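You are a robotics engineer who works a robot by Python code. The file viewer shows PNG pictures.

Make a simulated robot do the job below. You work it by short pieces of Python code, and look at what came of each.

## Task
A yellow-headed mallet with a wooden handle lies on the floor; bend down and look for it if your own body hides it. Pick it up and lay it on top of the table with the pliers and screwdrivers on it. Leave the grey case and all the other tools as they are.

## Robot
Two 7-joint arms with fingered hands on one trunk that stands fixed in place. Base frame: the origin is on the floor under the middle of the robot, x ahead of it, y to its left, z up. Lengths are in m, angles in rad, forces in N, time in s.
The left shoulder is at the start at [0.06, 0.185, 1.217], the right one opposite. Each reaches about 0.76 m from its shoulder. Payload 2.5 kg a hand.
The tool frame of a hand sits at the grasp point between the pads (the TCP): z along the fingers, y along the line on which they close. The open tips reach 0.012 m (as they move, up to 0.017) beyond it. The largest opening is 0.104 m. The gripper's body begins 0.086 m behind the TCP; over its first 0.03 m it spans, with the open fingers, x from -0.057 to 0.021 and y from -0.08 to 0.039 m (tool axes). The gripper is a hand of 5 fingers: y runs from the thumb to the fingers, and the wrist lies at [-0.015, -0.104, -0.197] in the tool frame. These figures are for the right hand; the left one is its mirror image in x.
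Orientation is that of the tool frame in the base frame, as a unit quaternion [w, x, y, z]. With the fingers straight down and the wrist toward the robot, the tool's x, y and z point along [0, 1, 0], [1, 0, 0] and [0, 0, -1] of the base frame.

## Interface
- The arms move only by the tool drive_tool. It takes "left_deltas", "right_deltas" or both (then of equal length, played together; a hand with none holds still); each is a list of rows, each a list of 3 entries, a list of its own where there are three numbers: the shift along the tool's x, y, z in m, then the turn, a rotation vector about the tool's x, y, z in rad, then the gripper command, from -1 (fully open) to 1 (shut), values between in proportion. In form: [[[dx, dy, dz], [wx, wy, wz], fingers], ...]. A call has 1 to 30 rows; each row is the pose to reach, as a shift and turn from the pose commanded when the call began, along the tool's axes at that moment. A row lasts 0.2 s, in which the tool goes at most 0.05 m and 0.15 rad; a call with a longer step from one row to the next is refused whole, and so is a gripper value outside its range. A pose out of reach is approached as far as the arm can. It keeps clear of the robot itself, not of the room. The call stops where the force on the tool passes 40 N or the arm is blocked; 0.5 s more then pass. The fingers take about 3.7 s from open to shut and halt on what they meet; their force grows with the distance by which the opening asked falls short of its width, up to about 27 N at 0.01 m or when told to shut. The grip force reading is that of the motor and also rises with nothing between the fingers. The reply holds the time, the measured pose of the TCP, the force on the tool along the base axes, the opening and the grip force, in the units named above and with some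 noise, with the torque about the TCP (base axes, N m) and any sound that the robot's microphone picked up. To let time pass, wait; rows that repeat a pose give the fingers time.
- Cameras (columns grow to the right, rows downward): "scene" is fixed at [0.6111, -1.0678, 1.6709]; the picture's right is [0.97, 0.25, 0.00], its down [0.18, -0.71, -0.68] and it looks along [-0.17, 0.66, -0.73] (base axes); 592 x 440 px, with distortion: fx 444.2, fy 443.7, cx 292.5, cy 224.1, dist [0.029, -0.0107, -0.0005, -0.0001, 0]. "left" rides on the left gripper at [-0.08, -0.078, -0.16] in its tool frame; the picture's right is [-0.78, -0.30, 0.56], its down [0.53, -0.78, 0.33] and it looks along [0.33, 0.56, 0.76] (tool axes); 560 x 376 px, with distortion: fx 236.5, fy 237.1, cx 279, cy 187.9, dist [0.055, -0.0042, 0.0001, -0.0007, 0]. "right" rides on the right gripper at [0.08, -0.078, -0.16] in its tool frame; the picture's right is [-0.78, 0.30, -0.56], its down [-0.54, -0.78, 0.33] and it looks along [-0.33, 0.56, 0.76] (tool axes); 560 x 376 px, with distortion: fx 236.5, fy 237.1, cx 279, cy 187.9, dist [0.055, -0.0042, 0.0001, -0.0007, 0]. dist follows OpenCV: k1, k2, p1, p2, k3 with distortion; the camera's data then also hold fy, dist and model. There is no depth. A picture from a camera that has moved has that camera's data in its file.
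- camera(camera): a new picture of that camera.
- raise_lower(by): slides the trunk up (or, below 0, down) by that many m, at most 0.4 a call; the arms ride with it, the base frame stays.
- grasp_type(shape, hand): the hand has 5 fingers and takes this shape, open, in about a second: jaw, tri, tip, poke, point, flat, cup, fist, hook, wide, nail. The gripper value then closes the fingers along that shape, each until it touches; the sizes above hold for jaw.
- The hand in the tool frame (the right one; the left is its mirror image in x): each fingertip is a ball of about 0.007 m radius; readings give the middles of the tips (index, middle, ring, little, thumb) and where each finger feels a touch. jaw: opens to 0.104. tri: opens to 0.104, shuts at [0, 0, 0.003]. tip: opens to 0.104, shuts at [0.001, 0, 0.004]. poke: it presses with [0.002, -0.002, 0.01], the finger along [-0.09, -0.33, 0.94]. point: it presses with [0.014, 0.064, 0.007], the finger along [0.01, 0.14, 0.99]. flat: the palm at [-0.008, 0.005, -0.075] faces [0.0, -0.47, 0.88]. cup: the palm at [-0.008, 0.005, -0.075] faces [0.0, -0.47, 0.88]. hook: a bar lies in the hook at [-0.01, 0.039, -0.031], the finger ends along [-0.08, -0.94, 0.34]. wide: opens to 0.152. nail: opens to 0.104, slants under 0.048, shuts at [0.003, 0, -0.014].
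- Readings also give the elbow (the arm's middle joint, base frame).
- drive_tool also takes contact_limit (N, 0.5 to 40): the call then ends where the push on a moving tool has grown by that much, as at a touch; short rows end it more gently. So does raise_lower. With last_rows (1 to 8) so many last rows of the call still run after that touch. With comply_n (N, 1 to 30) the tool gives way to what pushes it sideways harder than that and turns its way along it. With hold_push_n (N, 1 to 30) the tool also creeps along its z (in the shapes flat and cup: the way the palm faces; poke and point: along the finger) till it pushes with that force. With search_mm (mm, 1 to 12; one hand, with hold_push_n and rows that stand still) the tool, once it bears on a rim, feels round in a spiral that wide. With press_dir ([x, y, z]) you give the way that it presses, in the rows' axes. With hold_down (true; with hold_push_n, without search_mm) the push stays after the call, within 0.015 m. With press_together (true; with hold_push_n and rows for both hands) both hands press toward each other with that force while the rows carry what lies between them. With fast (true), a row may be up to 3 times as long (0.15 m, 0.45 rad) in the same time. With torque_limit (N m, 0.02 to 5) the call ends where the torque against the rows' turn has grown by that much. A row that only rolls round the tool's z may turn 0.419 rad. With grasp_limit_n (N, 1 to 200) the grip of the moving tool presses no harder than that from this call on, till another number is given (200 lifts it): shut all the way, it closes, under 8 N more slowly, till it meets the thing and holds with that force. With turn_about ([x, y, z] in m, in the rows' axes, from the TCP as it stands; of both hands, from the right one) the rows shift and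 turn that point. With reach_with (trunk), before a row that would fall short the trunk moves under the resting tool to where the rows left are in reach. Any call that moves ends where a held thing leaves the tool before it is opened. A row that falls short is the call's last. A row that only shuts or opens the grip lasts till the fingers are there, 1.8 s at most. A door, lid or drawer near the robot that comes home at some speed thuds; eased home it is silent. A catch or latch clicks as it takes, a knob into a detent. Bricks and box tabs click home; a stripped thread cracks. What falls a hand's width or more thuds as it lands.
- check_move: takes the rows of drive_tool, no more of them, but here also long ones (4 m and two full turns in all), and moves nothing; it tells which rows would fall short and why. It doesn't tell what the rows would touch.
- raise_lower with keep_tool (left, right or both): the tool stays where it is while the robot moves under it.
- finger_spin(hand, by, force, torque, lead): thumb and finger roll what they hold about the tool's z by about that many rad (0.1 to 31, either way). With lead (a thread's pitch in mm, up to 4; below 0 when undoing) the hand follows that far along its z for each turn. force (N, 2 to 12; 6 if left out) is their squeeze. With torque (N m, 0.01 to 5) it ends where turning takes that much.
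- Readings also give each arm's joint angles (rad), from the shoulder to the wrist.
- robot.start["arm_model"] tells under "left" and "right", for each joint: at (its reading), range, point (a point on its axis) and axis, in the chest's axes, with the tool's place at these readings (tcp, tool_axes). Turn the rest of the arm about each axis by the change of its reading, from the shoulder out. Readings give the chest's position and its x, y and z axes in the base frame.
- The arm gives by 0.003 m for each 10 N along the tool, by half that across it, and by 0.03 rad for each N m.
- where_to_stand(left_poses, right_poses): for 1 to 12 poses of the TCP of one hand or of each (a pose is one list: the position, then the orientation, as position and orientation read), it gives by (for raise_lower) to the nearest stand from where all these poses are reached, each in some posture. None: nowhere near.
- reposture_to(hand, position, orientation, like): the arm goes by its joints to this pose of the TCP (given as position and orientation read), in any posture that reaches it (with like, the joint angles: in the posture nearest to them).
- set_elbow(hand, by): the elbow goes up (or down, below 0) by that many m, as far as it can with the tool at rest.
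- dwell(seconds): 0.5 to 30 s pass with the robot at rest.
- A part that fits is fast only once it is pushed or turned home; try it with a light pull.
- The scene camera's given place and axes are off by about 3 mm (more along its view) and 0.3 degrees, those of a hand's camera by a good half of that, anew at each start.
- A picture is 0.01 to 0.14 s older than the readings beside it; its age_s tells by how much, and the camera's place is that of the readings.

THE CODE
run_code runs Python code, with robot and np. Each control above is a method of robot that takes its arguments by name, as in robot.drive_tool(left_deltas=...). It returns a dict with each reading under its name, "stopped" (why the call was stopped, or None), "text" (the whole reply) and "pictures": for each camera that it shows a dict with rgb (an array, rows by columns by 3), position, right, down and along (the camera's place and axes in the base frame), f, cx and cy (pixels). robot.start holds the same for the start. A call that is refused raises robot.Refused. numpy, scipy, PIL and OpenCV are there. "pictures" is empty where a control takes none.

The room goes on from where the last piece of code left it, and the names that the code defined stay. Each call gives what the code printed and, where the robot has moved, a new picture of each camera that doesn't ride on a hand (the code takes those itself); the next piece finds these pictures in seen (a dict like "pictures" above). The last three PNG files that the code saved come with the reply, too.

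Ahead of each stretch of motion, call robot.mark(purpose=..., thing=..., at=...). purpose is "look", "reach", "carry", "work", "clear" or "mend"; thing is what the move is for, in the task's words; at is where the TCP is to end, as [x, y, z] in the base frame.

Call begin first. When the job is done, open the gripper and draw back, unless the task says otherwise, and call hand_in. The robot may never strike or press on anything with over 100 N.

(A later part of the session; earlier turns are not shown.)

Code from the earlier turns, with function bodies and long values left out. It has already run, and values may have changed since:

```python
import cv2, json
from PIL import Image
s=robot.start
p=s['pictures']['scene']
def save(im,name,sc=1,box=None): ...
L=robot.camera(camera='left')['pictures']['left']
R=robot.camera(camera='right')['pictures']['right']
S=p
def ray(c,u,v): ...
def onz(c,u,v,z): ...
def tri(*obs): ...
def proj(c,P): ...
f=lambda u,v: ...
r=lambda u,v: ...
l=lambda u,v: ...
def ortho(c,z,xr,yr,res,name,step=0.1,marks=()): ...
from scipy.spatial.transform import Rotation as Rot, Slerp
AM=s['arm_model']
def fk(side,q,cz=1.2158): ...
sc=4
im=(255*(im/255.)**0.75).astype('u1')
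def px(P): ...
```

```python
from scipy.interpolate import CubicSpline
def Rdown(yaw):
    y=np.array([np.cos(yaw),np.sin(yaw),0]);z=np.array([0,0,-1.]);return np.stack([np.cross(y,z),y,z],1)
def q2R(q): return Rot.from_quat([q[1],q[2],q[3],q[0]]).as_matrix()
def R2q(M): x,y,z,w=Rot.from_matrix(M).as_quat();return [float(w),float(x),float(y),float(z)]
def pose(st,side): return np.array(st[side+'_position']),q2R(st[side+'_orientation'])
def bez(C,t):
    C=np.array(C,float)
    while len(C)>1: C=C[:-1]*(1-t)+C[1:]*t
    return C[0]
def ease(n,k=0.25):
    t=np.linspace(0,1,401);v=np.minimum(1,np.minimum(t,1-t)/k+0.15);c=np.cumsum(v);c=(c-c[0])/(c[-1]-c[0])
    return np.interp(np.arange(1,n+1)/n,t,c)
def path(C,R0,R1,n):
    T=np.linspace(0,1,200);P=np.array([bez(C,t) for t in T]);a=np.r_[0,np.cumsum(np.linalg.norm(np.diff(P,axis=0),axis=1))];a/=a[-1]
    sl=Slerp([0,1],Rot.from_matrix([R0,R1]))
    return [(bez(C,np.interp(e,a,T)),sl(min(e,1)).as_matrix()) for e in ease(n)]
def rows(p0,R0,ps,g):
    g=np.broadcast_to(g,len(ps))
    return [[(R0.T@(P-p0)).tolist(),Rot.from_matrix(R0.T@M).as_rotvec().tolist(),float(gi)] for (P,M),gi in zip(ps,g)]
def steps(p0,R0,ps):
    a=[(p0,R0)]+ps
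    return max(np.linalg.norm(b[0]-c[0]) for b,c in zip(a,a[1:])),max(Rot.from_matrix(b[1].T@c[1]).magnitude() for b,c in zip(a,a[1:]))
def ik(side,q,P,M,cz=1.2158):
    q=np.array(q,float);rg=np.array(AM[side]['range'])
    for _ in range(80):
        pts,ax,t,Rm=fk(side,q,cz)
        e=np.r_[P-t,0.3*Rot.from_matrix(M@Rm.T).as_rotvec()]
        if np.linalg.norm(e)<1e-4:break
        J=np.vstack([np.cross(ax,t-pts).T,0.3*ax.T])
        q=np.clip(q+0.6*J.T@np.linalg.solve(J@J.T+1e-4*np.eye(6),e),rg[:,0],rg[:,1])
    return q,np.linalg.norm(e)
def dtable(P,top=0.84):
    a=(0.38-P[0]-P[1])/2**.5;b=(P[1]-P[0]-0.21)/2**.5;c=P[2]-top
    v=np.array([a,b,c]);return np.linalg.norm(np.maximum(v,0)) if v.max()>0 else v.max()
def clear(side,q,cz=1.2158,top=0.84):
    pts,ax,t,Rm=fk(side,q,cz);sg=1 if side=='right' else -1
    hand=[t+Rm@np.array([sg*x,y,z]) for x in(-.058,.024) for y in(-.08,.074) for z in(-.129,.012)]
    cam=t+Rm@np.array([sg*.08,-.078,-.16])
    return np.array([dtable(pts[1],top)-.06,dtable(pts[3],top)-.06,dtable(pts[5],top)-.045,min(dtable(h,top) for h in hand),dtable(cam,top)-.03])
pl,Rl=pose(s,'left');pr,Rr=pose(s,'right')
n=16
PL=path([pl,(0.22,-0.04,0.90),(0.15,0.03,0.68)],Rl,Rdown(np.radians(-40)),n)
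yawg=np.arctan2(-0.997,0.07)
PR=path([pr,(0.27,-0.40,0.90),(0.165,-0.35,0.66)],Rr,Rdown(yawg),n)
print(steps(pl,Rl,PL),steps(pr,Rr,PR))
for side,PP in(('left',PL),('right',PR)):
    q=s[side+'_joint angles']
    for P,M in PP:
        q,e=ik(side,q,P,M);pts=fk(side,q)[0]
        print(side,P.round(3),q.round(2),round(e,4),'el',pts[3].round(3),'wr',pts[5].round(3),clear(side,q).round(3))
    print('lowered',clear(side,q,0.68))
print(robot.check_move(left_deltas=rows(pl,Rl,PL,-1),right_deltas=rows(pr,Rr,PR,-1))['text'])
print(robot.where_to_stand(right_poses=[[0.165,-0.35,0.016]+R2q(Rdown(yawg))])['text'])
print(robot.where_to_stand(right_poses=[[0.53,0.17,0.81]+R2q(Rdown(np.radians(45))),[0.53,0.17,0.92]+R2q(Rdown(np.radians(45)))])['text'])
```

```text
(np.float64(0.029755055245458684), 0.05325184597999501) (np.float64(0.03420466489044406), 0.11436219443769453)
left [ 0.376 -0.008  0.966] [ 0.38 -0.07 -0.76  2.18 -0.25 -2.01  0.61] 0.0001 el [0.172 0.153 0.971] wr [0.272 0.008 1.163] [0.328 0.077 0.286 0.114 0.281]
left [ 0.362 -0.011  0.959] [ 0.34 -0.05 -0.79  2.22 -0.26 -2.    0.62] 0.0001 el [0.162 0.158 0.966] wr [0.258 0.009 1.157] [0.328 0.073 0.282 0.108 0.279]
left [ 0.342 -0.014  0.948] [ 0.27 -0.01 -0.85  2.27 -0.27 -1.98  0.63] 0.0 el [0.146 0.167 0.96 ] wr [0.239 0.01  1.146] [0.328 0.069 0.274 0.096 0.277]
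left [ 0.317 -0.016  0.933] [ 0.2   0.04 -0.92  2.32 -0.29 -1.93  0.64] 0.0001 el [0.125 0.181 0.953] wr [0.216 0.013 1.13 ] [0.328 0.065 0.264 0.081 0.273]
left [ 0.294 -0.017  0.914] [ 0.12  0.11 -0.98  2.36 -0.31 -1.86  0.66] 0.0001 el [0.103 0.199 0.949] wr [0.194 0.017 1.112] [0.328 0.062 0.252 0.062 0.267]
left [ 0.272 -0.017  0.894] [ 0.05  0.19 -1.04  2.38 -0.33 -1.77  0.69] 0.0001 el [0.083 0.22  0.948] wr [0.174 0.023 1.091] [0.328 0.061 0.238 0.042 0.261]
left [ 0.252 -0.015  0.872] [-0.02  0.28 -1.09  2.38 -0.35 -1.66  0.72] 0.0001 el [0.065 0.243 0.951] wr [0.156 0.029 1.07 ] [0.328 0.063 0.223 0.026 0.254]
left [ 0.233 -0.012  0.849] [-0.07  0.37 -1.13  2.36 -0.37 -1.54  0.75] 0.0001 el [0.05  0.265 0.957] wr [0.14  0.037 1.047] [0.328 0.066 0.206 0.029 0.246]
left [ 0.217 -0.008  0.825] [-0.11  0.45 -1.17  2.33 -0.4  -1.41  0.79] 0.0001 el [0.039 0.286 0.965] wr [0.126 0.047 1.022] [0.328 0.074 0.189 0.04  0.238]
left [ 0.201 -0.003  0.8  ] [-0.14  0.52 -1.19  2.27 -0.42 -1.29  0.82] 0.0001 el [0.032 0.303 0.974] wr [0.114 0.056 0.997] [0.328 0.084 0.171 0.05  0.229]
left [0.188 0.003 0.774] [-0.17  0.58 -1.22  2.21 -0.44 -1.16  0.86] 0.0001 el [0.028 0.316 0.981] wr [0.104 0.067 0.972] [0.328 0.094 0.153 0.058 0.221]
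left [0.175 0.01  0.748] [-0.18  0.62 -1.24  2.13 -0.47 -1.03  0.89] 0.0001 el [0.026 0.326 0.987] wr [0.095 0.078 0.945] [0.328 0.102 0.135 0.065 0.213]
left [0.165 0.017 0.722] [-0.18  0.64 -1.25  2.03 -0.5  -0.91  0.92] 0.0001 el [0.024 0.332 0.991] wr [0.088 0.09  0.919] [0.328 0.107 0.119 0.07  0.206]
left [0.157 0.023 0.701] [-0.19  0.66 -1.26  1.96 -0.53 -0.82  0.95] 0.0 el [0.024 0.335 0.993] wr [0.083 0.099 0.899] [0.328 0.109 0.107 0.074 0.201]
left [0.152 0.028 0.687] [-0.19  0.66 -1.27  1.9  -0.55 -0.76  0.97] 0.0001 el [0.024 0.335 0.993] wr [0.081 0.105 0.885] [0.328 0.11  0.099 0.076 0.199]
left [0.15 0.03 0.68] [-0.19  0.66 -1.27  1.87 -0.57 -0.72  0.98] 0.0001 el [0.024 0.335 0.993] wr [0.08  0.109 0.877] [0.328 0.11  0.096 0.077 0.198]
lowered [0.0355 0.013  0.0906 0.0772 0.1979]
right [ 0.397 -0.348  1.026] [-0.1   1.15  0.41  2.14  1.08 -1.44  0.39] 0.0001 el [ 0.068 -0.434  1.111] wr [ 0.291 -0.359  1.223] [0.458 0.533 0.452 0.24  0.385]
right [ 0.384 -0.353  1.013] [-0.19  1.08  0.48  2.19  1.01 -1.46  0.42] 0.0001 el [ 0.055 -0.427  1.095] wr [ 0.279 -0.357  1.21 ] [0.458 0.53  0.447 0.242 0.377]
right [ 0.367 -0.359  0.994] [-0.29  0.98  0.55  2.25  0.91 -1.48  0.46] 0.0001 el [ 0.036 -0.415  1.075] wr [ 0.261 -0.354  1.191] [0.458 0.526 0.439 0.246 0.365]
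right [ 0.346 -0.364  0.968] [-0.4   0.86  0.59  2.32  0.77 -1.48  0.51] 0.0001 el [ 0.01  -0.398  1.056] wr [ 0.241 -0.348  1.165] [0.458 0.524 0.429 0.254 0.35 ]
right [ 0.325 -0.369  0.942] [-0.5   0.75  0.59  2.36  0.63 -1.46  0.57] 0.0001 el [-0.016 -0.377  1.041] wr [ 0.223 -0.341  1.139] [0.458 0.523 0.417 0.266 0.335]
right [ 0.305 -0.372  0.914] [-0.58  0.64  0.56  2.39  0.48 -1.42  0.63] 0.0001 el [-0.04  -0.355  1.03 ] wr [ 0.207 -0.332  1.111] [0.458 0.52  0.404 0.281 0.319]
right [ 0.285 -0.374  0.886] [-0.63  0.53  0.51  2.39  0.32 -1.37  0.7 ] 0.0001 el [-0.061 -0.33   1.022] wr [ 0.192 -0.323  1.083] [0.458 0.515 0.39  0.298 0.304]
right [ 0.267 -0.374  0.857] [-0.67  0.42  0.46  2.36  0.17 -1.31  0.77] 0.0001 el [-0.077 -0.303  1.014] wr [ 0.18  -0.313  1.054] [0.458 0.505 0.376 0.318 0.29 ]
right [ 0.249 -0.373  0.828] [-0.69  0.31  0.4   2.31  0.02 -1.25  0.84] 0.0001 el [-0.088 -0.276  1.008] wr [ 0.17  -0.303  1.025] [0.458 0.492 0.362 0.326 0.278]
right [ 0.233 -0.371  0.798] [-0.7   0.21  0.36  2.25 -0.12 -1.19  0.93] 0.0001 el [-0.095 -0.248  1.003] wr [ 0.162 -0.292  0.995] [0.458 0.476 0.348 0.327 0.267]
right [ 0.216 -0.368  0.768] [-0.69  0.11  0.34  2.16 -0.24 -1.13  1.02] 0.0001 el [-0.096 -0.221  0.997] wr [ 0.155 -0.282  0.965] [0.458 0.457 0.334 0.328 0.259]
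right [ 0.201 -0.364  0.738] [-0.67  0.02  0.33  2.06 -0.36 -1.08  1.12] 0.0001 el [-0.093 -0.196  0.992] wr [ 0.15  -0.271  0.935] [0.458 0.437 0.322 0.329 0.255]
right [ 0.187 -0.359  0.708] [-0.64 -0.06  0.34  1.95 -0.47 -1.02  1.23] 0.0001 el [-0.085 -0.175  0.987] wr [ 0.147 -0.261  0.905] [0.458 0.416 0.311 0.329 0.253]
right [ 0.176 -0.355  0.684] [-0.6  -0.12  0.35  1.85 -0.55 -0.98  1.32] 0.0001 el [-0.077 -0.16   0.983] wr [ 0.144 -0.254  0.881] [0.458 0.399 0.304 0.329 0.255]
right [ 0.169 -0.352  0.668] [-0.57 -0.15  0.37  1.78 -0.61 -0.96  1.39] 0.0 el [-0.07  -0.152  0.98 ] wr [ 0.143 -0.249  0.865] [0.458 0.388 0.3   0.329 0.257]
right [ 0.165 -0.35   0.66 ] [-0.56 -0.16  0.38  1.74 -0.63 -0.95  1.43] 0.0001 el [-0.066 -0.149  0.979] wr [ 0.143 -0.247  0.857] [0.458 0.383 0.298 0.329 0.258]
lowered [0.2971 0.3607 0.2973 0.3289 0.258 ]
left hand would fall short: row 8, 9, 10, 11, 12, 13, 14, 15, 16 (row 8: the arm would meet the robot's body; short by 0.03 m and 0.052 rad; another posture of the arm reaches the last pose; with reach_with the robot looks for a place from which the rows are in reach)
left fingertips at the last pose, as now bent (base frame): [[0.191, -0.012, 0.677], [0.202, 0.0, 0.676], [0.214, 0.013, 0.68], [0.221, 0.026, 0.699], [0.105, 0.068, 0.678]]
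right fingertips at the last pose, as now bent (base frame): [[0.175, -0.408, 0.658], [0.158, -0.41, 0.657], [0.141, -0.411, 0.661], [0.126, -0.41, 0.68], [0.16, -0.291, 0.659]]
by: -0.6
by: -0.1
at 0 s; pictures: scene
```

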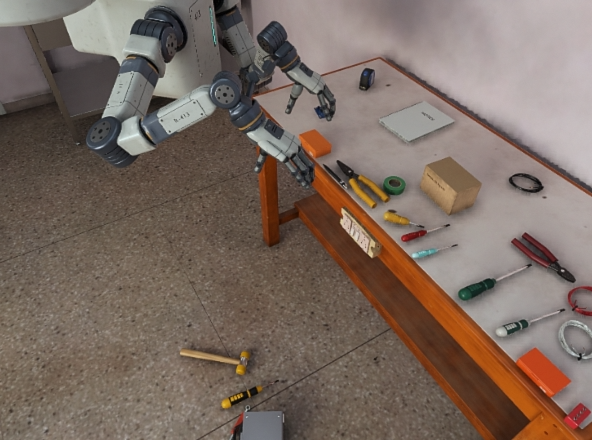

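```python
def dbody(P,cz=1.2158):
    v=np.abs(P-np.array([0,0,cz-0.08]))-np.array([0.105,0.115,0.17])
    return np.linalg.norm(np.maximum(v,0)) if v.max()>0 else v.max()
def bodyclear(side,q):
    pts,ax,t,Rm=fk(side,q);sg=1 if side=='right' else -1
    up=min(dbody(pts[2]*(1-a)+pts[3]*a) for a in np.linspace(0,1,5))
    fo=min(dbody(pts[3]*(1-a)+pts[5]*a) for a in np.linspace(0,1,7))
    return np.array([up,fo,dbody(t+Rm@np.array([sg*.08,-.078,-.16]))])
q0=np.array(s['left_joint angles'])
def show(q1):
    print('target',q1)
    for a in np.linspace(0,1,9):
        q=q0+(np.array(q1)-q0)*a;pts,_,t,Rm=fk('left',q)
        print(t.round(3),'el',pts[3].round(3),'wr',pts[5].round(3),clear('left',q).round(3),bodyclear('left',q).round(3))
    print('lowered',clear('left',q,0.68),Rm.T.round(2).tolist())
show([-0.45,0.06,-0.75,1.75,-0.244,-0.9,0.609])
show([-0.45,0.06,-0.9,1.75,-0.244,-0.9,0.609])
show([-0.35,0.03,-0.9,1.55,-0.244,-0.6,0.609])
show([-0.4,0.03,-0.85,1.6,0.1,-0.6,0.609])
```

```text
target [-0.45, 0.06, -0.75, 1.75, -0.244, -0.9, 0.609]
[ 0.383 -0.007  0.969] el [0.177 0.151 0.974] wr [0.279 0.008 1.166] [0.328 0.079 0.288 0.117 0.281] [0.057 0.081 0.2  ]
[ 0.378 -0.017  0.931] el [0.151 0.156 0.962] wr [0.281 0.005 1.131] [0.328 0.073 0.253 0.075 0.251] [0.054 0.062 0.198]
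[ 0.368 -0.026  0.891] el [0.124 0.16  0.954] wr [0.277 0.003 1.094] [0.328 0.072 0.219 0.033 0.223] [0.051 0.048 0.19 ]
[ 0.35  -0.035  0.852] el [0.096 0.165 0.948] wr [0.268 0.002 1.057] [ 0.328  0.077  0.186 -0.01   0.2  ] [0.053 0.03  0.176]
[ 0.326 -0.044  0.814] el [0.067 0.169 0.946] wr [0.252 0.001 1.02 ] [ 0.328  0.086  0.156 -0.019  0.185] [0.058 0.024 0.157]
[ 0.296 -0.052  0.778] el [0.039 0.174 0.946] wr [0.231 0.002 0.985] [0.328 0.099 0.133 0.01  0.179] [0.062 0.007 0.131]
[ 0.259 -0.06   0.745] el [0.01  0.178 0.95 ] wr [0.204 0.004 0.952] [0.328 0.114 0.121 0.011 0.183] [0.065 0.015 0.107]
[ 0.217 -0.068  0.717] el [-0.017  0.183  0.956] wr [0.171 0.006 0.923] [0.328 0.131 0.121 0.04  0.197] [0.069 0.022 0.089]
[ 0.169 -0.075  0.694] el [-0.044  0.188  0.966] wr [0.133 0.009 0.898] [0.328 0.15  0.132 0.074 0.219] [0.073 0.026 0.085]
lowered [0.0355 0.1082 0.1227 0.0737 0.2149] [[0.19, 0.94, -0.28], [0.93, -0.27, -0.24], [-0.3, -0.22, -0.93]]
target [-0.45, 0.06, -0.9, 1.75, -0.244, -0.9, 0.609]
[ 0.383 -0.007  0.969] el [0.177 0.151 0.974] wr [0.279 0.008 1.166] [0.328 0.079 0.288 0.117 0.281] [0.057 0.081 0.2  ]
[ 0.375 -0.021  0.93 ] el [0.151 0.155 0.962] wr [0.278 0.001 1.13 ] [0.328 0.073 0.254 0.075 0.252] [0.054 0.061 0.193]
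[ 0.36  -0.035  0.89 ] el [0.123 0.16  0.954] wr [ 0.271 -0.004  1.093] [0.328 0.073 0.221 0.032 0.228] [0.05  0.046 0.18 ]
[ 0.338 -0.049  0.852] el [0.095 0.164 0.948] wr [ 0.257 -0.009  1.056] [ 0.328  0.078  0.19  -0.011  0.211] [0.052 0.026 0.16 ]
[ 0.309 -0.064  0.815] el [0.066 0.168 0.946] wr [ 0.238 -0.013  1.021] [0.328 0.087 0.166 0.01  0.204] [0.057 0.019 0.135]
[ 0.272 -0.078  0.781] el [0.037 0.173 0.946] wr [ 0.213 -0.016  0.987] [0.328 0.1   0.151 0.049 0.208] [0.061 0.006 0.104]
[ 0.229 -0.093  0.752] el [0.009 0.177 0.95 ] wr [ 0.182 -0.018  0.957] [0.328 0.116 0.147 0.057 0.222] [0.064 0.012 0.073]
[ 0.18  -0.107  0.728] el [-0.019  0.181  0.957] wr [ 0.146 -0.019  0.931] [0.328 0.134 0.156 0.095 0.243] [0.067 0.018 0.056]
[ 0.126 -0.12   0.711] el [-0.046  0.185  0.967] wr [ 0.105 -0.019  0.91 ] [0.328 0.153 0.174 0.138 0.271] [0.07  0.018 0.064]
lowered [0.0355 0.1111 0.1628 0.1379 0.2644] [[0.32, 0.88, -0.34], [0.89, -0.4, -0.23], [-0.34, -0.23, -0.91]]
target [-0.35, 0.03, -0.9, 1.55, -0.244, -0.6, 0.609]
[ 0.383 -0.007  0.969] el [0.177 0.151 0.974] wr [0.279 0.008 1.166] [0.328 0.079 0.288 0.117 0.281] [0.057 0.081 0.2  ]
[ 0.384 -0.026  0.931] el [0.154 0.154 0.964] wr [ 0.282 -0.002  1.128] [0.328 0.074 0.252 0.078 0.252] [0.054 0.063 0.198]
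[ 0.378 -0.045  0.891] el [0.13  0.158 0.956] wr [ 0.279 -0.009  1.089] [0.328 0.073 0.216 0.036 0.226] [0.05  0.05  0.188]
[ 0.363 -0.064  0.851] el [0.105 0.161 0.95 ] wr [ 0.269 -0.016  1.048] [ 0.328  0.076  0.182 -0.007  0.206] [0.049 0.032 0.172]
[ 0.34  -0.083  0.811] el [0.08  0.164 0.947] wr [ 0.253 -0.021  1.008] [0.328 0.083 0.153 0.001 0.196] [0.053 0.021 0.149]
[ 0.308 -0.101  0.774] el [0.054 0.168 0.946] wr [ 0.229 -0.025  0.969] [0.328 0.094 0.134 0.04  0.198] [0.056 0.015 0.12 ]
[ 0.268 -0.119  0.741] el [0.029 0.171 0.947] wr [ 0.199 -0.027  0.933] [0.328 0.107 0.129 0.053 0.212] [0.059 0.023 0.096]
[ 0.221 -0.135  0.714] el [0.004 0.174 0.951] wr [ 0.162 -0.027  0.9  ] [0.328 0.121 0.138 0.091 0.234] [0.061 0.032 0.084]
[ 0.167 -0.15   0.693] el [-0.021  0.177  0.958] wr [ 0.12  -0.025  0.873] [0.328 0.137 0.159 0.134 0.262] [0.063 0.036 0.092]
lowered [0.0355 0.0981 0.1568 0.1338 0.2601] [[0.4, 0.83, -0.39], [0.89, -0.45, -0.03], [-0.2, -0.33, -0.92]]
target [-0.4, 0.03, -0.85, 1.6, 0.1, -0.6, 0.609]
[ 0.383 -0.007  0.969] el [0.177 0.151 0.974] wr [0.279 0.008 1.166] [0.328 0.079 0.288 0.117 0.281] [0.057 0.081 0.2  ]
[ 0.378 -0.032  0.929] el [0.152 0.155 0.963] wr [0.282 0.    1.129] [0.328 0.074 0.252 0.072 0.254] [0.054 0.062 0.194]
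[ 0.364 -0.057  0.889] el [0.127 0.158 0.955] wr [ 0.278 -0.006  1.089] [0.328 0.073 0.216 0.026 0.232] [0.049 0.049 0.182]
[ 0.341 -0.081  0.85 ] el [0.1   0.161 0.949] wr [ 0.268 -0.011  1.049] [0.328 0.078 0.181 0.    0.216] [0.049 0.029 0.164]
[ 0.311 -0.105  0.813] el [0.073 0.165 0.946] wr [ 0.251 -0.015  1.009] [0.328 0.086 0.153 0.043 0.208] [0.053 0.022 0.142]
[ 0.274 -0.127  0.782] el [0.046 0.168 0.946] wr [ 0.228 -0.018  0.971] [0.328 0.098 0.133 0.045 0.208] [0.057 0.012 0.115]
[ 0.232 -0.146  0.755] el [0.019 0.171 0.948] wr [ 0.197 -0.019  0.936] [0.328 0.112 0.127 0.069 0.216] [0.059 0.022 0.087]
[ 0.187 -0.162  0.735] el [-0.007  0.175  0.954] wr [ 0.16  -0.019  0.904] [0.328 0.128 0.135 0.106 0.23 ] [0.061 0.029 0.065]
[ 0.139 -0.175  0.721] el [-0.033  0.178  0.962] wr [ 0.118 -0.017  0.878] [0.328 0.146 0.156 0.142 0.249] [0.063 0.032 0.061]
lowered [0.0355 0.1062 0.1524 0.1422 0.2409] [[0.14, 0.75, -0.64], [0.92, -0.34, -0.2], [-0.37, -0.56, -0.74]]
at 0 s; pictures: none, as the robot has not moved
```

```python
for uv in[(610,380),(735,395)]:
    o,d=ray(S,(uv[0]+.5)/4-.5,(uv[1]+.5)/4-.5)
    for y in(-.12,-.09,-.06): print(uv,o+d*(y-o[1])/d[1])
def chk(side,ps,st=None):
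    p0,R0=pose(st or s,side)
    t=robot.check_move(**{side+'_deltas':rows(p0,R0,ps,-1)})
    return [x for x in t['text'].split('\n') if 'fingertips' not in x]
print(robot.check_move(right_deltas=rows(pr,Rr,PR,-1)))
# wrist under the trunk, rising
for (x,y) in[(0.10,-0.08),(0.05,-0.03),(0.14,-0.08),(0.17,-0.05)]:
    M=Rdown(0);off=-M@np.array([-0.015,-0.104,-0.197])
    ps=[(np.array([0.25,-0.25,0.85])+off,M),(np.array([x,y,0.80])+off,M)]+[(np.array([x,y,z])+off,M) for z in np.arange(0.83,1.06,0.01)]
    print(x,y,chk('right',ps))
```

```text
(610, 380) [-0.0267 -0.12    1.0282]
(610, 380) [-0.0468 -0.09    1.0079]
(610, 380) [-0.067  -0.06    0.9876]
(735, 395) [ 0.0646 -0.12    1.0312]
(735, 395) [ 0.0473 -0.09    1.011 ]
(735, 395) [ 0.03   -0.06    0.9907]
{'stopped': None, 'text': 'every row is in reach\nright fingertips at the last pose, as now bent (base frame): [[0.175, -0.408, 0.658], [0.158, -0.41, 0.657], [0.141, -0.411, 0.661], [0.126, -0.41, 0.68], [0.16, -0.291, 0.659]]', 'every row is in reach': '', 'right fingertips at the last pose, as now bent (base frame)': [[0.175, -0.408, 0.658], [0.158, -0.41, 0.657], [0.141, -0.411, 0.661], [0.126, -0.41, 0.68], [0.16, -0.291, 0.659]], 'pictures': {}}
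0.1 -0.08 ["right hand would fall short: row 16, 17, 18, 19, 20, 21, 22, 23, 24, 25, 26 (row 16: the arm would meet the robot's body; short by 0.007 m and 0.0 rad; the last pose is in reach with the trunk moved by 0.15 m; with reach_with the robot looks for a place from which the rows are in reach)"]
0.05 -0.03 ["right hand would fall short: row 15, 16, 17, 18, 19, 20, 21, 22, 23, 24, 25, 26 (row 15: the arm would meet the robot's body; short by 0.01 m and 0.0 rad; the last pose is in reach with the trunk moved by 0.15 m; with reach_with the robot looks for a place from which the rows are in reach)"]
0.14 -0.08 ["right hand would fall short: row 17 (row 17: the arm would meet the robot's body; short by 0.01 m and 0.0 rad; another posture of the arm reaches the last pose; with reach_with the robot looks for a place from which the rows are in reach)"]
0.17 -0.05 ["right hand would fall short: row 18 (row 18: the arm would meet the robot's body; short by 0.008 m and 0.0 rad; another posture of the arm reaches the last pose; with reach_with the robot looks for a place from which the rows are in reach)"]
at 0 s; pictures: scene
```

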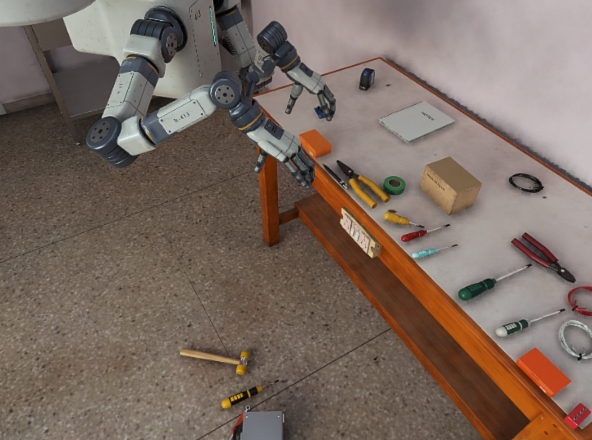

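```python
from scipy.optimize import minimize
def dbody(P,cz=1.2158):
    v=np.abs(P-np.array([0,0,cz-0.06]))-np.array([0.105,0.11,0.155])
    return np.linalg.norm(np.maximum(v,0)) if v.max()>0 else v.max()
def cons(x):
    q1=x[:7];m=x[7];out=[]
    for a in np.linspace(0.15,1,8):
        q=q0+(q1-q0)*a
        out+=[clear('left',q)[3]-0.04-m,bodyclear('left',q)[1]-0.055-m,bodyclear('left',q)[0]-0.05-m]
    c=clear('left',q1,0.65);t=fk('left',q1)[2]
    out+=[c[1]-0.05-m,c[2]-0.05-m,c[3]-0.06-m,t[2]-0.72,t[1]+0.14]
    return np.array(out)
x0=np.r_[-0.3,0.06,-0.85,1.5,0.1,-0.6,0.609,0]
res=minimize(lambda x:-x[7]*10+0.003*np.sum((x[:7]-q0)**2),x0,constraints={'type':'ineq','fun':cons},bounds=[(a+.1,b-.1) for a,b in AM['left']['range']]+[(-1,1)],method='SLSQP',options={'maxiter':40})
print(res.x);show(res.x[:7])
def jp(q1,n=16): return [fk('left',q0+(np.array(q1)-q0)*e)[2:] for e in ease(n)]
print(chk('left',jp(res.x[:7])))
qo=[-0.45,0.15,1.5,2.0,-0.244,-1.7,0.609]
show(qo);print(chk('left',jp(qo)))
```

```text
[-0.4241  0.5411 -0.8695  1.9948  0.9025  0.0487 -0.4403  0.0028]
target [-0.4241  0.5411 -0.8695  1.9948  0.9025  0.0487 -0.4403]
[ 0.383 -0.007  0.969] el [0.177 0.151 0.974] wr [0.279 0.008 1.166] [0.328 0.079 0.288 0.117 0.281] [0.062 0.087 0.2  ]
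[ 0.377 -0.034  0.932] el [0.152 0.172 0.962] wr [0.277 0.013 1.127] [0.328 0.068 0.248 0.079 0.255] [0.07  0.077 0.172]
[ 0.357 -0.062  0.899] el [0.125 0.192 0.953] wr [0.269 0.021 1.087] [0.328 0.061 0.21  0.046 0.235] [0.081 0.073 0.141]
[ 0.327 -0.088  0.873] el [0.098 0.213 0.949] wr [0.255 0.031 1.049] [0.328 0.06  0.174 0.044 0.221] [0.088 0.065 0.109]
[ 0.294 -0.108  0.857] el [0.07  0.233 0.95 ] wr [0.236 0.042 1.013] [0.328 0.062 0.143 0.082 0.211] [0.094 0.059 0.077]
[ 0.262 -0.119  0.849] el [0.043 0.253 0.954] wr [0.21  0.055 0.98 ] [0.328 0.069 0.117 0.1   0.205] [0.1   0.059 0.049]
[ 0.236 -0.12   0.847] el [0.018 0.273 0.963] wr [0.18  0.07  0.951] [0.328 0.082 0.099 0.096 0.202] [0.106 0.057 0.038]
[ 0.219 -0.108  0.844] el [-0.006  0.292  0.976] wr [0.146 0.086 0.927] [0.328 0.104 0.091 0.097 0.202] [0.111 0.068 0.048]
[ 0.208 -0.083  0.836] el [-0.027  0.311  0.992] wr [0.109 0.105 0.909] [0.328 0.13  0.091 0.1   0.203] [0.117 0.083 0.062]
lowered [0.0355 0.0528 0.0726 0.0628 0.1806] [[0.67, 0.6, -0.44], [0.72, -0.39, 0.57], [0.17, -0.7, -0.7]]
['every row is in reach']
target [-0.45, 0.15, 1.5, 2.0, -0.244, -1.7, 0.609]
[ 0.383 -0.007  0.969] el [0.177 0.151 0.974] wr [0.279 0.008 1.166] [0.328 0.079 0.288 0.117 0.281] [0.062 0.087 0.2  ]
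[0.401 0.063 0.937] el [0.154 0.163 0.963] wr [0.316 0.067 1.144] [0.328 0.071 0.259 0.073 0.24 ] [0.064 0.082 0.257]
[0.397 0.145 0.899] el [0.129 0.176 0.954] wr [0.332 0.137 1.113] [0.328 0.066 0.228 0.028 0.206] [0.069 0.085 0.293]
[0.366 0.234 0.861] el [0.101 0.189 0.948] wr [0.325 0.212 1.08 ] [ 0.328  0.065  0.195 -0.012  0.167] [0.076 0.095 0.303]
[0.309 0.323 0.832] el [0.071 0.202 0.946] wr [0.294 0.286 1.052] [ 0.328  0.07   0.167 -0.044  0.13 ] [0.078 0.108 0.313]
[0.229 0.405 0.817] el [0.04  0.215 0.947] wr [0.242 0.354 1.035] [ 0.328  0.079  0.15  -0.017  0.106] [0.08  0.118 0.331]
[0.13  0.474 0.823] el [0.008 0.226 0.953] wr [0.174 0.411 1.034] [0.328 0.093 0.149 0.018 0.099] [0.083 0.126 0.359]
[0.021 0.524 0.852] el [-0.023  0.236  0.963] wr [0.096 0.451 1.05 ] [0.328 0.114 0.188 0.126 0.141] [0.085 0.132 0.396]
[-0.09   0.553  0.903] el [-0.054  0.245  0.977] wr [0.017 0.473 1.083] [0.328 0.141 0.254 0.229 0.235] [0.087 0.137 0.436]
lowered [0.0355 0.0873 0.1292 0.2034 0.1622] [[-0.77, -0.57, 0.29], [-0.56, 0.82, 0.11], [-0.3, -0.07, -0.95]]
['every row is in reach']
at 0 s; pictures: scene
```

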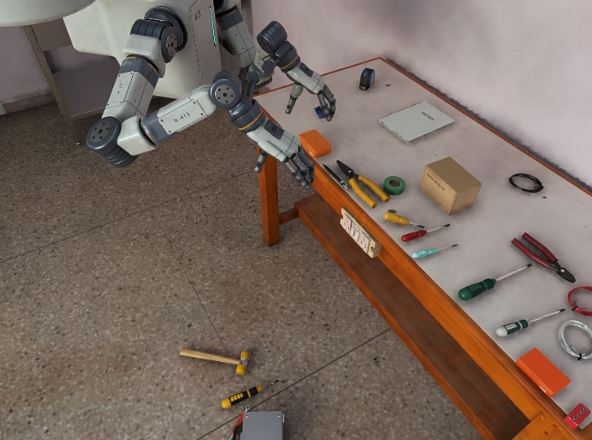

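```python
WO={'left':np.array([0.015,-0.104,-0.197]),'right':np.array([-0.015,-0.104,-0.197])}
def wpath(side,C,R0,R1,n): return [(P-M@WO[side],M) for P,M in path(C,R0,R1,n)]
def sim(side,PP,st=None,cz=1.2158,every=2):
    q=(st or s)[side+'_joint angles']
    for i,(P,M) in enumerate(PP):
        q,e=ik(side,q,P,M,cz);pts=fk(side,q,cz)[0]
        if i%every==every-1: print(P.round(3),q.round(2),round(e,3),'el',pts[3].round(3),'wr',pts[5].round(3),clear(side,q,cz)[1:].round(3),bodyclear(side,q).round(3))
    print('lowered',clear(side,q,0.68));return q
w0=pl+Rl@WO['left']
n=18
for yaw,tilt,C in[(-60,20,[w0,(0.27,0.02,0.87),(0.05,0.13,0.86)]),(-70,25,[w0,(0.27,0.03,0.87),(0.03,0.15,0.86)])]:
    R1=Rdown(np.radians(yaw))@Rot.from_rotvec([-np.radians(tilt),0,0]).as_matrix()
    PL=wpath('left',C,Rl,R1,n)
    print(steps(pl,Rl,PL));sim('left',PL);print(chk('left',PL))
```

```text
(np.float64(0.03255087000169164), 0.07449329468778322)
[ 0.385 -0.013  0.948] [ 0.34 -0.03 -0.76  2.14 -0.22 -1.89  0.61] 0.0 el [0.164 0.163 0.967] wr [0.278 0.009 1.144] [0.072 0.266 0.096 0.263] [0.066 0.083 0.195]
[ 0.383 -0.026  0.903] [ 0.24  0.06 -0.8   2.09 -0.18 -1.64  0.61] 0.0 el [0.137 0.188 0.956] wr [0.273 0.013 1.094] [0.063 0.217 0.048 0.225] [0.079 0.077 0.18 ]
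[ 0.372 -0.038  0.849] [ 0.14  0.18 -0.85  2.02 -0.16 -1.33  0.61] 0.0 el [0.111 0.217 0.952] wr [0.261 0.021 1.034] [0.058 0.162 0.003 0.187] [0.089 0.073 0.155]
[ 0.349 -0.046  0.8  ] [ 0.06  0.28 -0.91  1.93 -0.16 -1.04  0.6 ] 0.0 el [0.088 0.243 0.953] wr [0.239 0.033 0.978] [ 0.058  0.113 -0.024  0.162] [0.097 0.074 0.131]
[ 0.311 -0.048  0.758] [-0.02  0.37 -0.98  1.86 -0.22 -0.77  0.6 ] 0.0 el [0.065 0.267 0.958] wr [0.207 0.05  0.929] [0.063 0.08  0.012 0.156] [0.104 0.081 0.124]
[ 0.26  -0.044  0.728] [-0.13  0.45 -1.01  1.82 -0.32 -0.53  0.61] 0.0 el [0.037 0.288 0.966] wr [0.164 0.073 0.893] [0.075 0.069 0.054 0.168] [0.11  0.092 0.135]
[ 0.199 -0.035  0.713] [-0.29  0.53 -1.    1.8  -0.47 -0.31  0.61] 0.0 el [0.002 0.306 0.981] wr [0.113 0.098 0.87 ] [0.104 0.078 0.082 0.188] [0.116 0.11  0.156]
[ 0.145 -0.025  0.71 ] [-0.45  0.57 -0.94  1.8  -0.61 -0.14  0.59] 0.0 el [-0.033  0.317  0.998] wr [0.07  0.12  0.862] [0.138 0.091 0.102 0.205] [0.119 0.121 0.165]
[ 0.12 -0.02  0.71] [-0.54  0.58 -0.9   1.8  -0.67 -0.05  0.56] 0.0 el [-0.049  0.321  1.008] wr [0.05 0.13 0.86] [0.157 0.098 0.112 0.213] [0.12  0.124 0.167]
lowered [0.0355 0.0764 0.0963 0.1117 0.2128]
['every row is in reach']
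(np.float64(0.03642567685764775), 0.08732168650739536)
[ 0.385 -0.014  0.948] [ 0.34 -0.03 -0.76  2.14 -0.22 -1.88  0.61] 0.0 el [0.163 0.164 0.966] wr [0.278 0.01  1.143] [0.072 0.265 0.095 0.262] [0.066 0.082 0.194]
[ 0.383 -0.028  0.902] [ 0.23  0.08 -0.79  2.1  -0.16 -1.6   0.6 ] 0.0 el [0.135 0.192 0.956] wr [0.272 0.016 1.091] [0.062 0.214 0.045 0.224] [0.081 0.078 0.177]
[ 0.369 -0.042  0.848] [ 0.13  0.2  -0.85  2.03 -0.12 -1.27  0.58] 0.0 el [0.107 0.224 0.952] wr [0.258 0.027 1.03 ] [0.057 0.156 0.002 0.186] [0.091 0.075 0.148]
[ 0.34  -0.051  0.8  ] [ 0.04  0.32 -0.92  1.95 -0.12 -0.94  0.56] 0.0 el [0.082 0.254 0.955] wr [0.233 0.042 0.973] [ 0.059  0.107 -0.011  0.162] [0.1   0.075 0.12 ]
[ 0.295 -0.053  0.761] [-0.05  0.43 -0.98  1.89 -0.16 -0.65  0.54] 0.0 el [0.058 0.281 0.963] wr [0.197 0.063 0.925] [0.066 0.075 0.033 0.158] [0.108 0.082 0.114]
[ 0.236 -0.048  0.736] [-0.17  0.52 -1.03  1.85 -0.26 -0.39  0.52] 0.0 el [0.03  0.305 0.975] wr [0.15  0.089 0.89 ] [0.086 0.067 0.064 0.171] [0.115 0.097 0.132]
[ 0.166 -0.038  0.724] [-0.32  0.6  -1.02  1.83 -0.39 -0.15  0.48] 0.0 el [-0.004  0.324  0.992] wr [0.096 0.117 0.869] [0.119 0.077 0.09  0.19 ] [0.121 0.118 0.153]
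[ 0.105 -0.028  0.724] [-0.48  0.65 -0.98  1.82 -0.49  0.03  0.41] 0.0 el [-0.034  0.336  1.011] wr [0.051 0.14  0.861] [0.152 0.091 0.113 0.207] [0.124 0.13  0.161]
[ 0.077 -0.022  0.725] [-0.55  0.67 -0.95  1.81 -0.53  0.11  0.36] 0.0 el [-0.046  0.34   1.021] wr [0.03 0.15 0.86] [0.169 0.098 0.124 0.214] [0.125 0.135 0.163]
lowered [0.0355 0.0791 0.0962 0.1238 0.2141]
['every row is in reach']
at 0 s; pictures: scene
```

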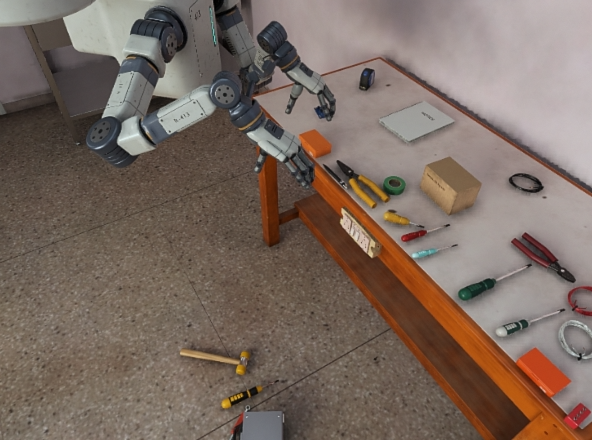

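```python
n=18
R1=Rdown(np.radians(-70))@Rot.from_rotvec([-np.radians(8),0,0]).as_matrix()
W=[P for P,_ in path([w0,(0.26,0.01,0.88),(0.05,0.13,0.875)],Rl,R1,n)]
sl=Slerp([0,1],Rot.from_matrix([Rl,R1]))
er=np.r_[ease(11,0.2),np.ones(n-11)].clip(0,1)
PL=[(P-sl(e).as_matrix()@WO['left'],sl(e).as_matrix()) for P,e in zip(W,er)]
print(steps(pl,Rl,PL));sim('left',PL,every=1)
PR=path([pr,(0.27,-0.40,0.90),(0.165,-0.35,0.68)],Rr,Rdown(yawg),n)
print(steps(pr,Rr,PR))
print(robot.check_move(left_deltas=rows(pl,Rl,PL,-1),right_deltas=rows(pr,Rr,PR,-1))['text'])
for z in(0.56,0.55,0.54,0.53,0.52): print(z,chk('right',PR+[(np.array([0.165,-0.35,z]),Rdown(yawg))]))
```

```text
(np.float64(0.03581000966347899), 0.1305638472636176)
[ 0.383 -0.013  0.962] [ 0.38 -0.06 -0.75  2.15 -0.22 -1.96  0.59] 0.0 el [0.173 0.155 0.971] wr [0.278 0.008 1.159] [0.076 0.281 0.11  0.276] [0.063 0.087 0.195]
[ 0.381 -0.025  0.949] [ 0.35 -0.03 -0.76  2.14 -0.16 -1.86  0.56] 0.0 el [0.165 0.163 0.967] wr [0.277 0.009 1.144] [0.072 0.267 0.097 0.267] [0.067 0.084 0.184]
[ 0.376 -0.039  0.93 ] [ 0.31  0.02 -0.79  2.13 -0.09 -1.73  0.51] 0.0 el [0.155 0.175 0.962] wr [0.275 0.009 1.123] [0.067 0.246 0.076 0.254] [0.072 0.08  0.169]
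[ 0.367 -0.052  0.904] [ 0.26  0.08 -0.82  2.1  -0.03 -1.58  0.45] 0.0 el [0.142 0.191 0.958] wr [0.271 0.011 1.096] [0.062 0.22  0.052 0.237] [0.081 0.08  0.153]
[ 0.354 -0.064  0.877] [ 0.21  0.14 -0.86  2.07  0.02 -1.43  0.39] 0.0 el [0.13  0.207 0.955] wr [0.265 0.013 1.067] [0.059 0.193 0.028 0.22 ] [0.086 0.077 0.134]
[ 0.338 -0.073  0.85 ] [ 0.18  0.2  -0.9   2.03  0.08 -1.28  0.33] 0.0 el [0.12  0.223 0.954] wr [0.257 0.017 1.038] [0.057 0.167 0.016 0.205] [0.091 0.077 0.115]
[ 0.318 -0.079  0.825] [ 0.15  0.26 -0.95  1.99  0.13 -1.13  0.25] 0.0 el [0.112 0.238 0.955] wr [0.247 0.022 1.011] [0.057 0.143 0.041 0.193] [0.096 0.079 0.096]
[ 0.294 -0.083  0.8  ] [ 0.13  0.32 -1.01  1.96  0.19 -1.    0.16] 0.0 el [0.105 0.253 0.958] wr [0.234 0.028 0.985] [0.059 0.122 0.051 0.184] [0.1   0.078 0.086]
[ 0.266 -0.084  0.777] [ 0.12  0.38 -1.08  1.92  0.24 -0.87  0.07] 0.0 el [0.1   0.268 0.961] wr [0.219 0.036 0.96 ] [0.062 0.104 0.063 0.177] [0.105 0.08  0.087]
[ 0.237 -0.08   0.757] [ 0.11  0.43 -1.15  1.9   0.28 -0.76 -0.01] 0.0 el [0.095 0.282 0.965] wr [0.202 0.046 0.938] [0.065 0.091 0.074 0.174] [0.109 0.082 0.098]
[ 0.212 -0.072  0.738] [ 0.06  0.48 -1.19  1.88  0.27 -0.67 -0.04] 0.0 el [0.083 0.293 0.969] wr [0.181 0.057 0.919] [0.069 0.083 0.077 0.175] [0.112 0.082 0.115]
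[ 0.19  -0.059  0.723] [-0.01  0.52 -1.19  1.87  0.21 -0.6  -0.04] 0.0 el [0.065 0.302 0.972] wr [0.159 0.069 0.904] [0.073 0.08  0.083 0.179] [0.115 0.086 0.13 ]
[ 0.166 -0.046  0.711] [-0.09  0.56 -1.18  1.86  0.14 -0.53 -0.03] 0.0 el [0.045 0.312 0.977] wr [0.135 0.082 0.892] [0.084 0.081 0.09  0.185] [0.118 0.094 0.142]
[ 0.141 -0.032  0.703] [-0.18  0.59 -1.16  1.87  0.07 -0.46 -0.02] 0.0 el [0.025 0.321 0.984] wr [0.11  0.096 0.883] [0.098 0.085 0.098 0.192] [0.12  0.103 0.151]
[ 0.118 -0.019  0.698] [-0.27  0.63 -1.13  1.87  0.   -0.41 -0.01] 0.0 el [0.006 0.329 0.993] wr [0.087 0.109 0.878] [0.115 0.09  0.105 0.199] [0.123 0.109 0.156]
[ 0.099 -0.008  0.695] [-0.35  0.65 -1.1   1.88 -0.05 -0.36  0.  ] 0.0 el [-0.008  0.335  1.001] wr [0.069 0.12  0.876] [0.13  0.095 0.111 0.205] [0.124 0.113 0.158]
[ 0.087 -0.001  0.695] [-0.4   0.67 -1.08  1.88 -0.09 -0.33  0.01] 0.0 el [-0.018  0.339  1.007] wr [0.056 0.127 0.875] [0.141 0.099 0.114 0.209] [0.125 0.116 0.159]
[0.081 0.002 0.694] [-0.43  0.68 -1.06  1.88 -0.11 -0.31  0.01] 0.0 el [-0.024  0.341  1.011] wr [0.05  0.13  0.875] [0.147 0.101 0.116 0.211] [0.126 0.117 0.159]
lowered [0.0355 0.0579 0.0962 0.1165 0.2106]
(np.float64(0.029247659446486697), 0.10165528394461758)
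every row is in reach
left fingertips at the last pose, as now bent (base frame): [[0.095, -0.054, 0.7], [0.111, -0.05, 0.699], [0.127, -0.044, 0.703], [0.139, -0.034, 0.722], [0.061, 0.057, 0.685]]
right fingertips at the last pose, as now bent (base frame): [[0.175, -0.408, 0.678], [0.158, -0.41, 0.677], [0.141, -0.411, 0.681], [0.126, -0.41, 0.7], [0.16, -0.291, 0.679]]
0.56 ['every row is in reach']
0.55 ['every row is in reach']
0.54 ['every row is in reach']
0.53 ['every row is in reach']
0.52 ['every row is in reach']
at 0 s; pictures: scene
```

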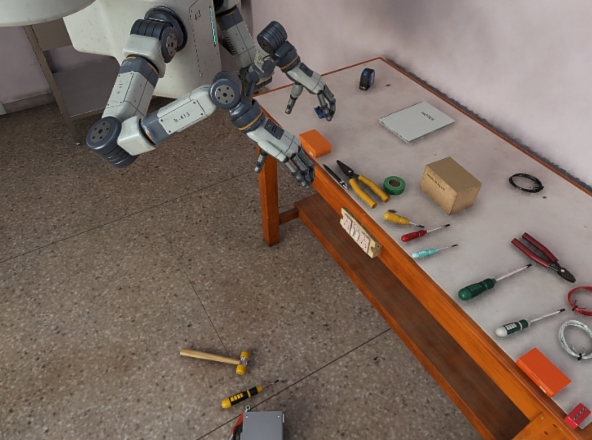

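```python
R1=Rdown(np.radians(-60))@Rot.from_rotvec([-np.radians(5),0,0]).as_matrix()
W=[P for P,_ in path([w0,(0.245,0.005,0.89),(0.03,0.13,0.875)],Rl,R1,n)]
sl=Slerp([0,1],Rot.from_matrix([Rl,R1]))
er=np.r_[ease(9,0.2),np.ones(n-9)].clip(0,1)
PL=[(P-sl(e).as_matrix()@WO['left'],sl(e).as_matrix()) for P,e in zip(W,er)]
print(steps(pl,Rl,PL));sim('left',PL)
gR=np.linspace(-1,-0.25,n)
c=robot.check_move(left_deltas=rows(pl,Rl,PL,-1),right_deltas=rows(pr,Rr,PR,gR));print(c['text'])
if 'every row is in reach' in c['text']:
    robot.mark(purpose='reach',thing='yellow-headed mallet',at=[0.165,-0.35,0.02])
    st=robot.drive_tool(left_deltas=rows(pl,Rl,PL,-1),right_deltas=rows(pr,Rr,PR,gR))
    print(st['text'])
    print('lowered clearance',clear('left',st['left_joint angles'],0.68))
```

```text
(np.float64(0.03576416054649539), 0.13643612132304458)
[ 0.378 -0.028  0.949] [ 0.35 -0.03 -0.77  2.15 -0.15 -1.86  0.54] 0.0 el [0.165 0.164 0.967] wr [0.276 0.008 1.144] [0.072 0.267 0.097 0.268] [0.067 0.083 0.18 ]
[ 0.359 -0.055  0.903] [ 0.25  0.08 -0.84  2.11 -0.02 -1.59  0.43] 0.0 el [0.141 0.192 0.957] wr [0.266 0.01  1.095] [0.062 0.221 0.053 0.239] [0.081 0.079 0.144]
[ 0.324 -0.074  0.848] [ 0.17  0.21 -0.93  2.05  0.09 -1.29  0.3 ] 0.0 el [0.117 0.225 0.954] wr [0.248 0.016 1.038] [0.057 0.169 0.03  0.21 ] [0.092 0.074 0.101]
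[ 0.275 -0.082  0.797] [ 0.12  0.33 -1.05  1.99  0.18 -1.03  0.14] 0.0 el [0.101 0.257 0.958] wr [0.221 0.027 0.985] [0.059 0.127 0.06  0.192] [0.101 0.071 0.073]
[ 0.233 -0.068  0.753] [ 0.01  0.42 -1.1   1.93  0.12 -0.83  0.11] 0.0 el [0.071 0.278 0.962] wr [0.185 0.045 0.94 ] [0.064 0.101 0.076 0.186] [0.108 0.069 0.096]
[ 0.188 -0.045  0.719] [-0.15  0.49 -1.1   1.9  -0.01 -0.67  0.15] 0.0 el [0.033 0.297 0.971] wr [0.141 0.068 0.907] [0.081 0.093 0.088 0.193] [0.113 0.081 0.129]
[ 0.139 -0.017  0.698] [-0.33  0.56 -1.05  1.89 -0.17 -0.52  0.2 ] 0.0 el [-0.007  0.315  0.988] wr [0.091 0.095 0.886] [0.115 0.099 0.103 0.207] [0.118 0.1   0.15 ]
[0.097 0.007 0.69 ] [-0.5   0.61 -0.98  1.88 -0.31 -0.4   0.24] 0.0 el [-0.041  0.326  1.008] wr [0.049 0.119 0.877] [0.152 0.109 0.116 0.219] [0.121 0.111 0.158]
[0.077 0.018 0.688] [-0.59  0.62 -0.93  1.87 -0.38 -0.34  0.26] 0.0 el [-0.057  0.33   1.019] wr [0.03  0.13  0.875] [0.171 0.114 0.122 0.225] [0.122 0.115 0.16 ]
lowered [0.0355 0.086  0.1104 0.1217 0.2248]
every row is in reach
left fingertips at the last pose, as now bent (base frame): [[0.101, -0.036, 0.69], [0.117, -0.028, 0.689], [0.132, -0.02, 0.693], [0.142, -0.009, 0.712], [0.048, 0.068, 0.681]]
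right fingertips at the last pose, as now bent (base frame): [[0.175, -0.408, 0.678], [0.158, -0.41, 0.677], [0.141, -0.411, 0.681], [0.126, -0.41, 0.7], [0.16, -0.291, 0.679]]
clock: 4.1
left_position: [0.077, 0.0171, 0.6876]
left_orientation: [0.041, 0.965, 0.258, 0.011]
left_force: [0.0, -0.2, 1.0]
left_wrist_torque: [0.01, 0.01, -0.02]
left_gripper_width: 0.1037
left_grip_force: 0.1
left_shape: jaw
left_fingertips: [[-0.0062, 0.0579, 0.0036], [0.0109, 0.0594, 0.0042], [0.0275, 0.0602, -0.0002], [0.0431, 0.0567, -0.019], [-0.0008, -0.0594, 0.002]]
left_joint angles: [-0.501, 0.668, -1.047, 1.874, -0.522, -0.379, 0.48]
left_elbow: [-0.0378, 0.3394, 1.0141]
right_position: [0.1654, -0.3506, 0.6811]
right_orientation: [0.0, 0.999, 0.036, 0.002]
right_force: [0.6, -0.5, 0.8]
right_wrist_torque: [0.02, 0.02, 0.01]
right_gripper_width: 0.0651
right_grip_force: 0.0
right_shape: jaw
right_fingertips: [[0.0054, 0.0399, 0.0035], [-0.0106, 0.0399, 0.0036], [-0.0261, 0.0415, 0.0004], [-0.0427, 0.0424, -0.0116], [-0.0002, -0.04, 0.0033]]
right_joint angles: [-0.677, 0.216, 0.058, 1.84, -0.475, -1.211, 1.772]
right_elbow: [-0.0903, -0.2433, 0.9968]
left joints allow a turn about the tool's z of: [1.396, -0.524]
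right joints allow a turn about the tool's z of: [3.665, -6.109]
trunk travel left (down, up): [-0.612, 0.328]
chest position: [0.0001, -0.0003, 1.2154]
chest axes: [[1.0, 0.0, -0.0001], [0.0, 1.0, 0.0], [0.0001, 0.0, 1.0]]
lowered clearance [0.0355 0.0707 0.1109 0.1221 0.2253]
at 4 s; pictures: scene
```

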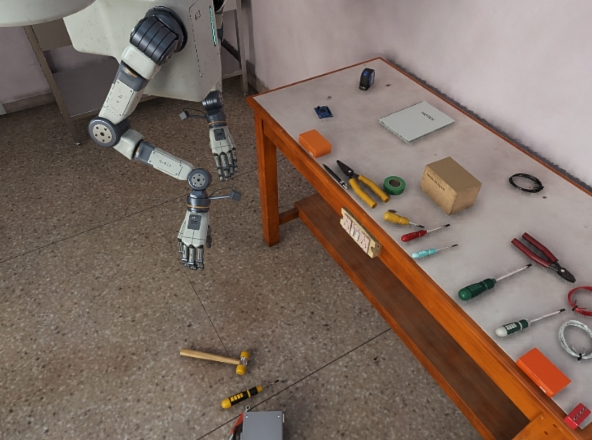

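```python
S2=seen['scene']
ortho(S2,0.795,(-0.1,0.95),(-0.25,0.65),0.001,'ot.png',marks=[(0.06,0.185),st['left_elbow'][:2],(0.105,0.11)])
R2=robot.camera(camera='right')['pictures']['right'];save(R2['rgb'],'r.png',2)
L2=robot.camera(camera='left')['pictures']['left'];save(L2['rgb'],'l.png',2)
```

```text
at 4 s; pictures: ot.png, r.png, l.png
```

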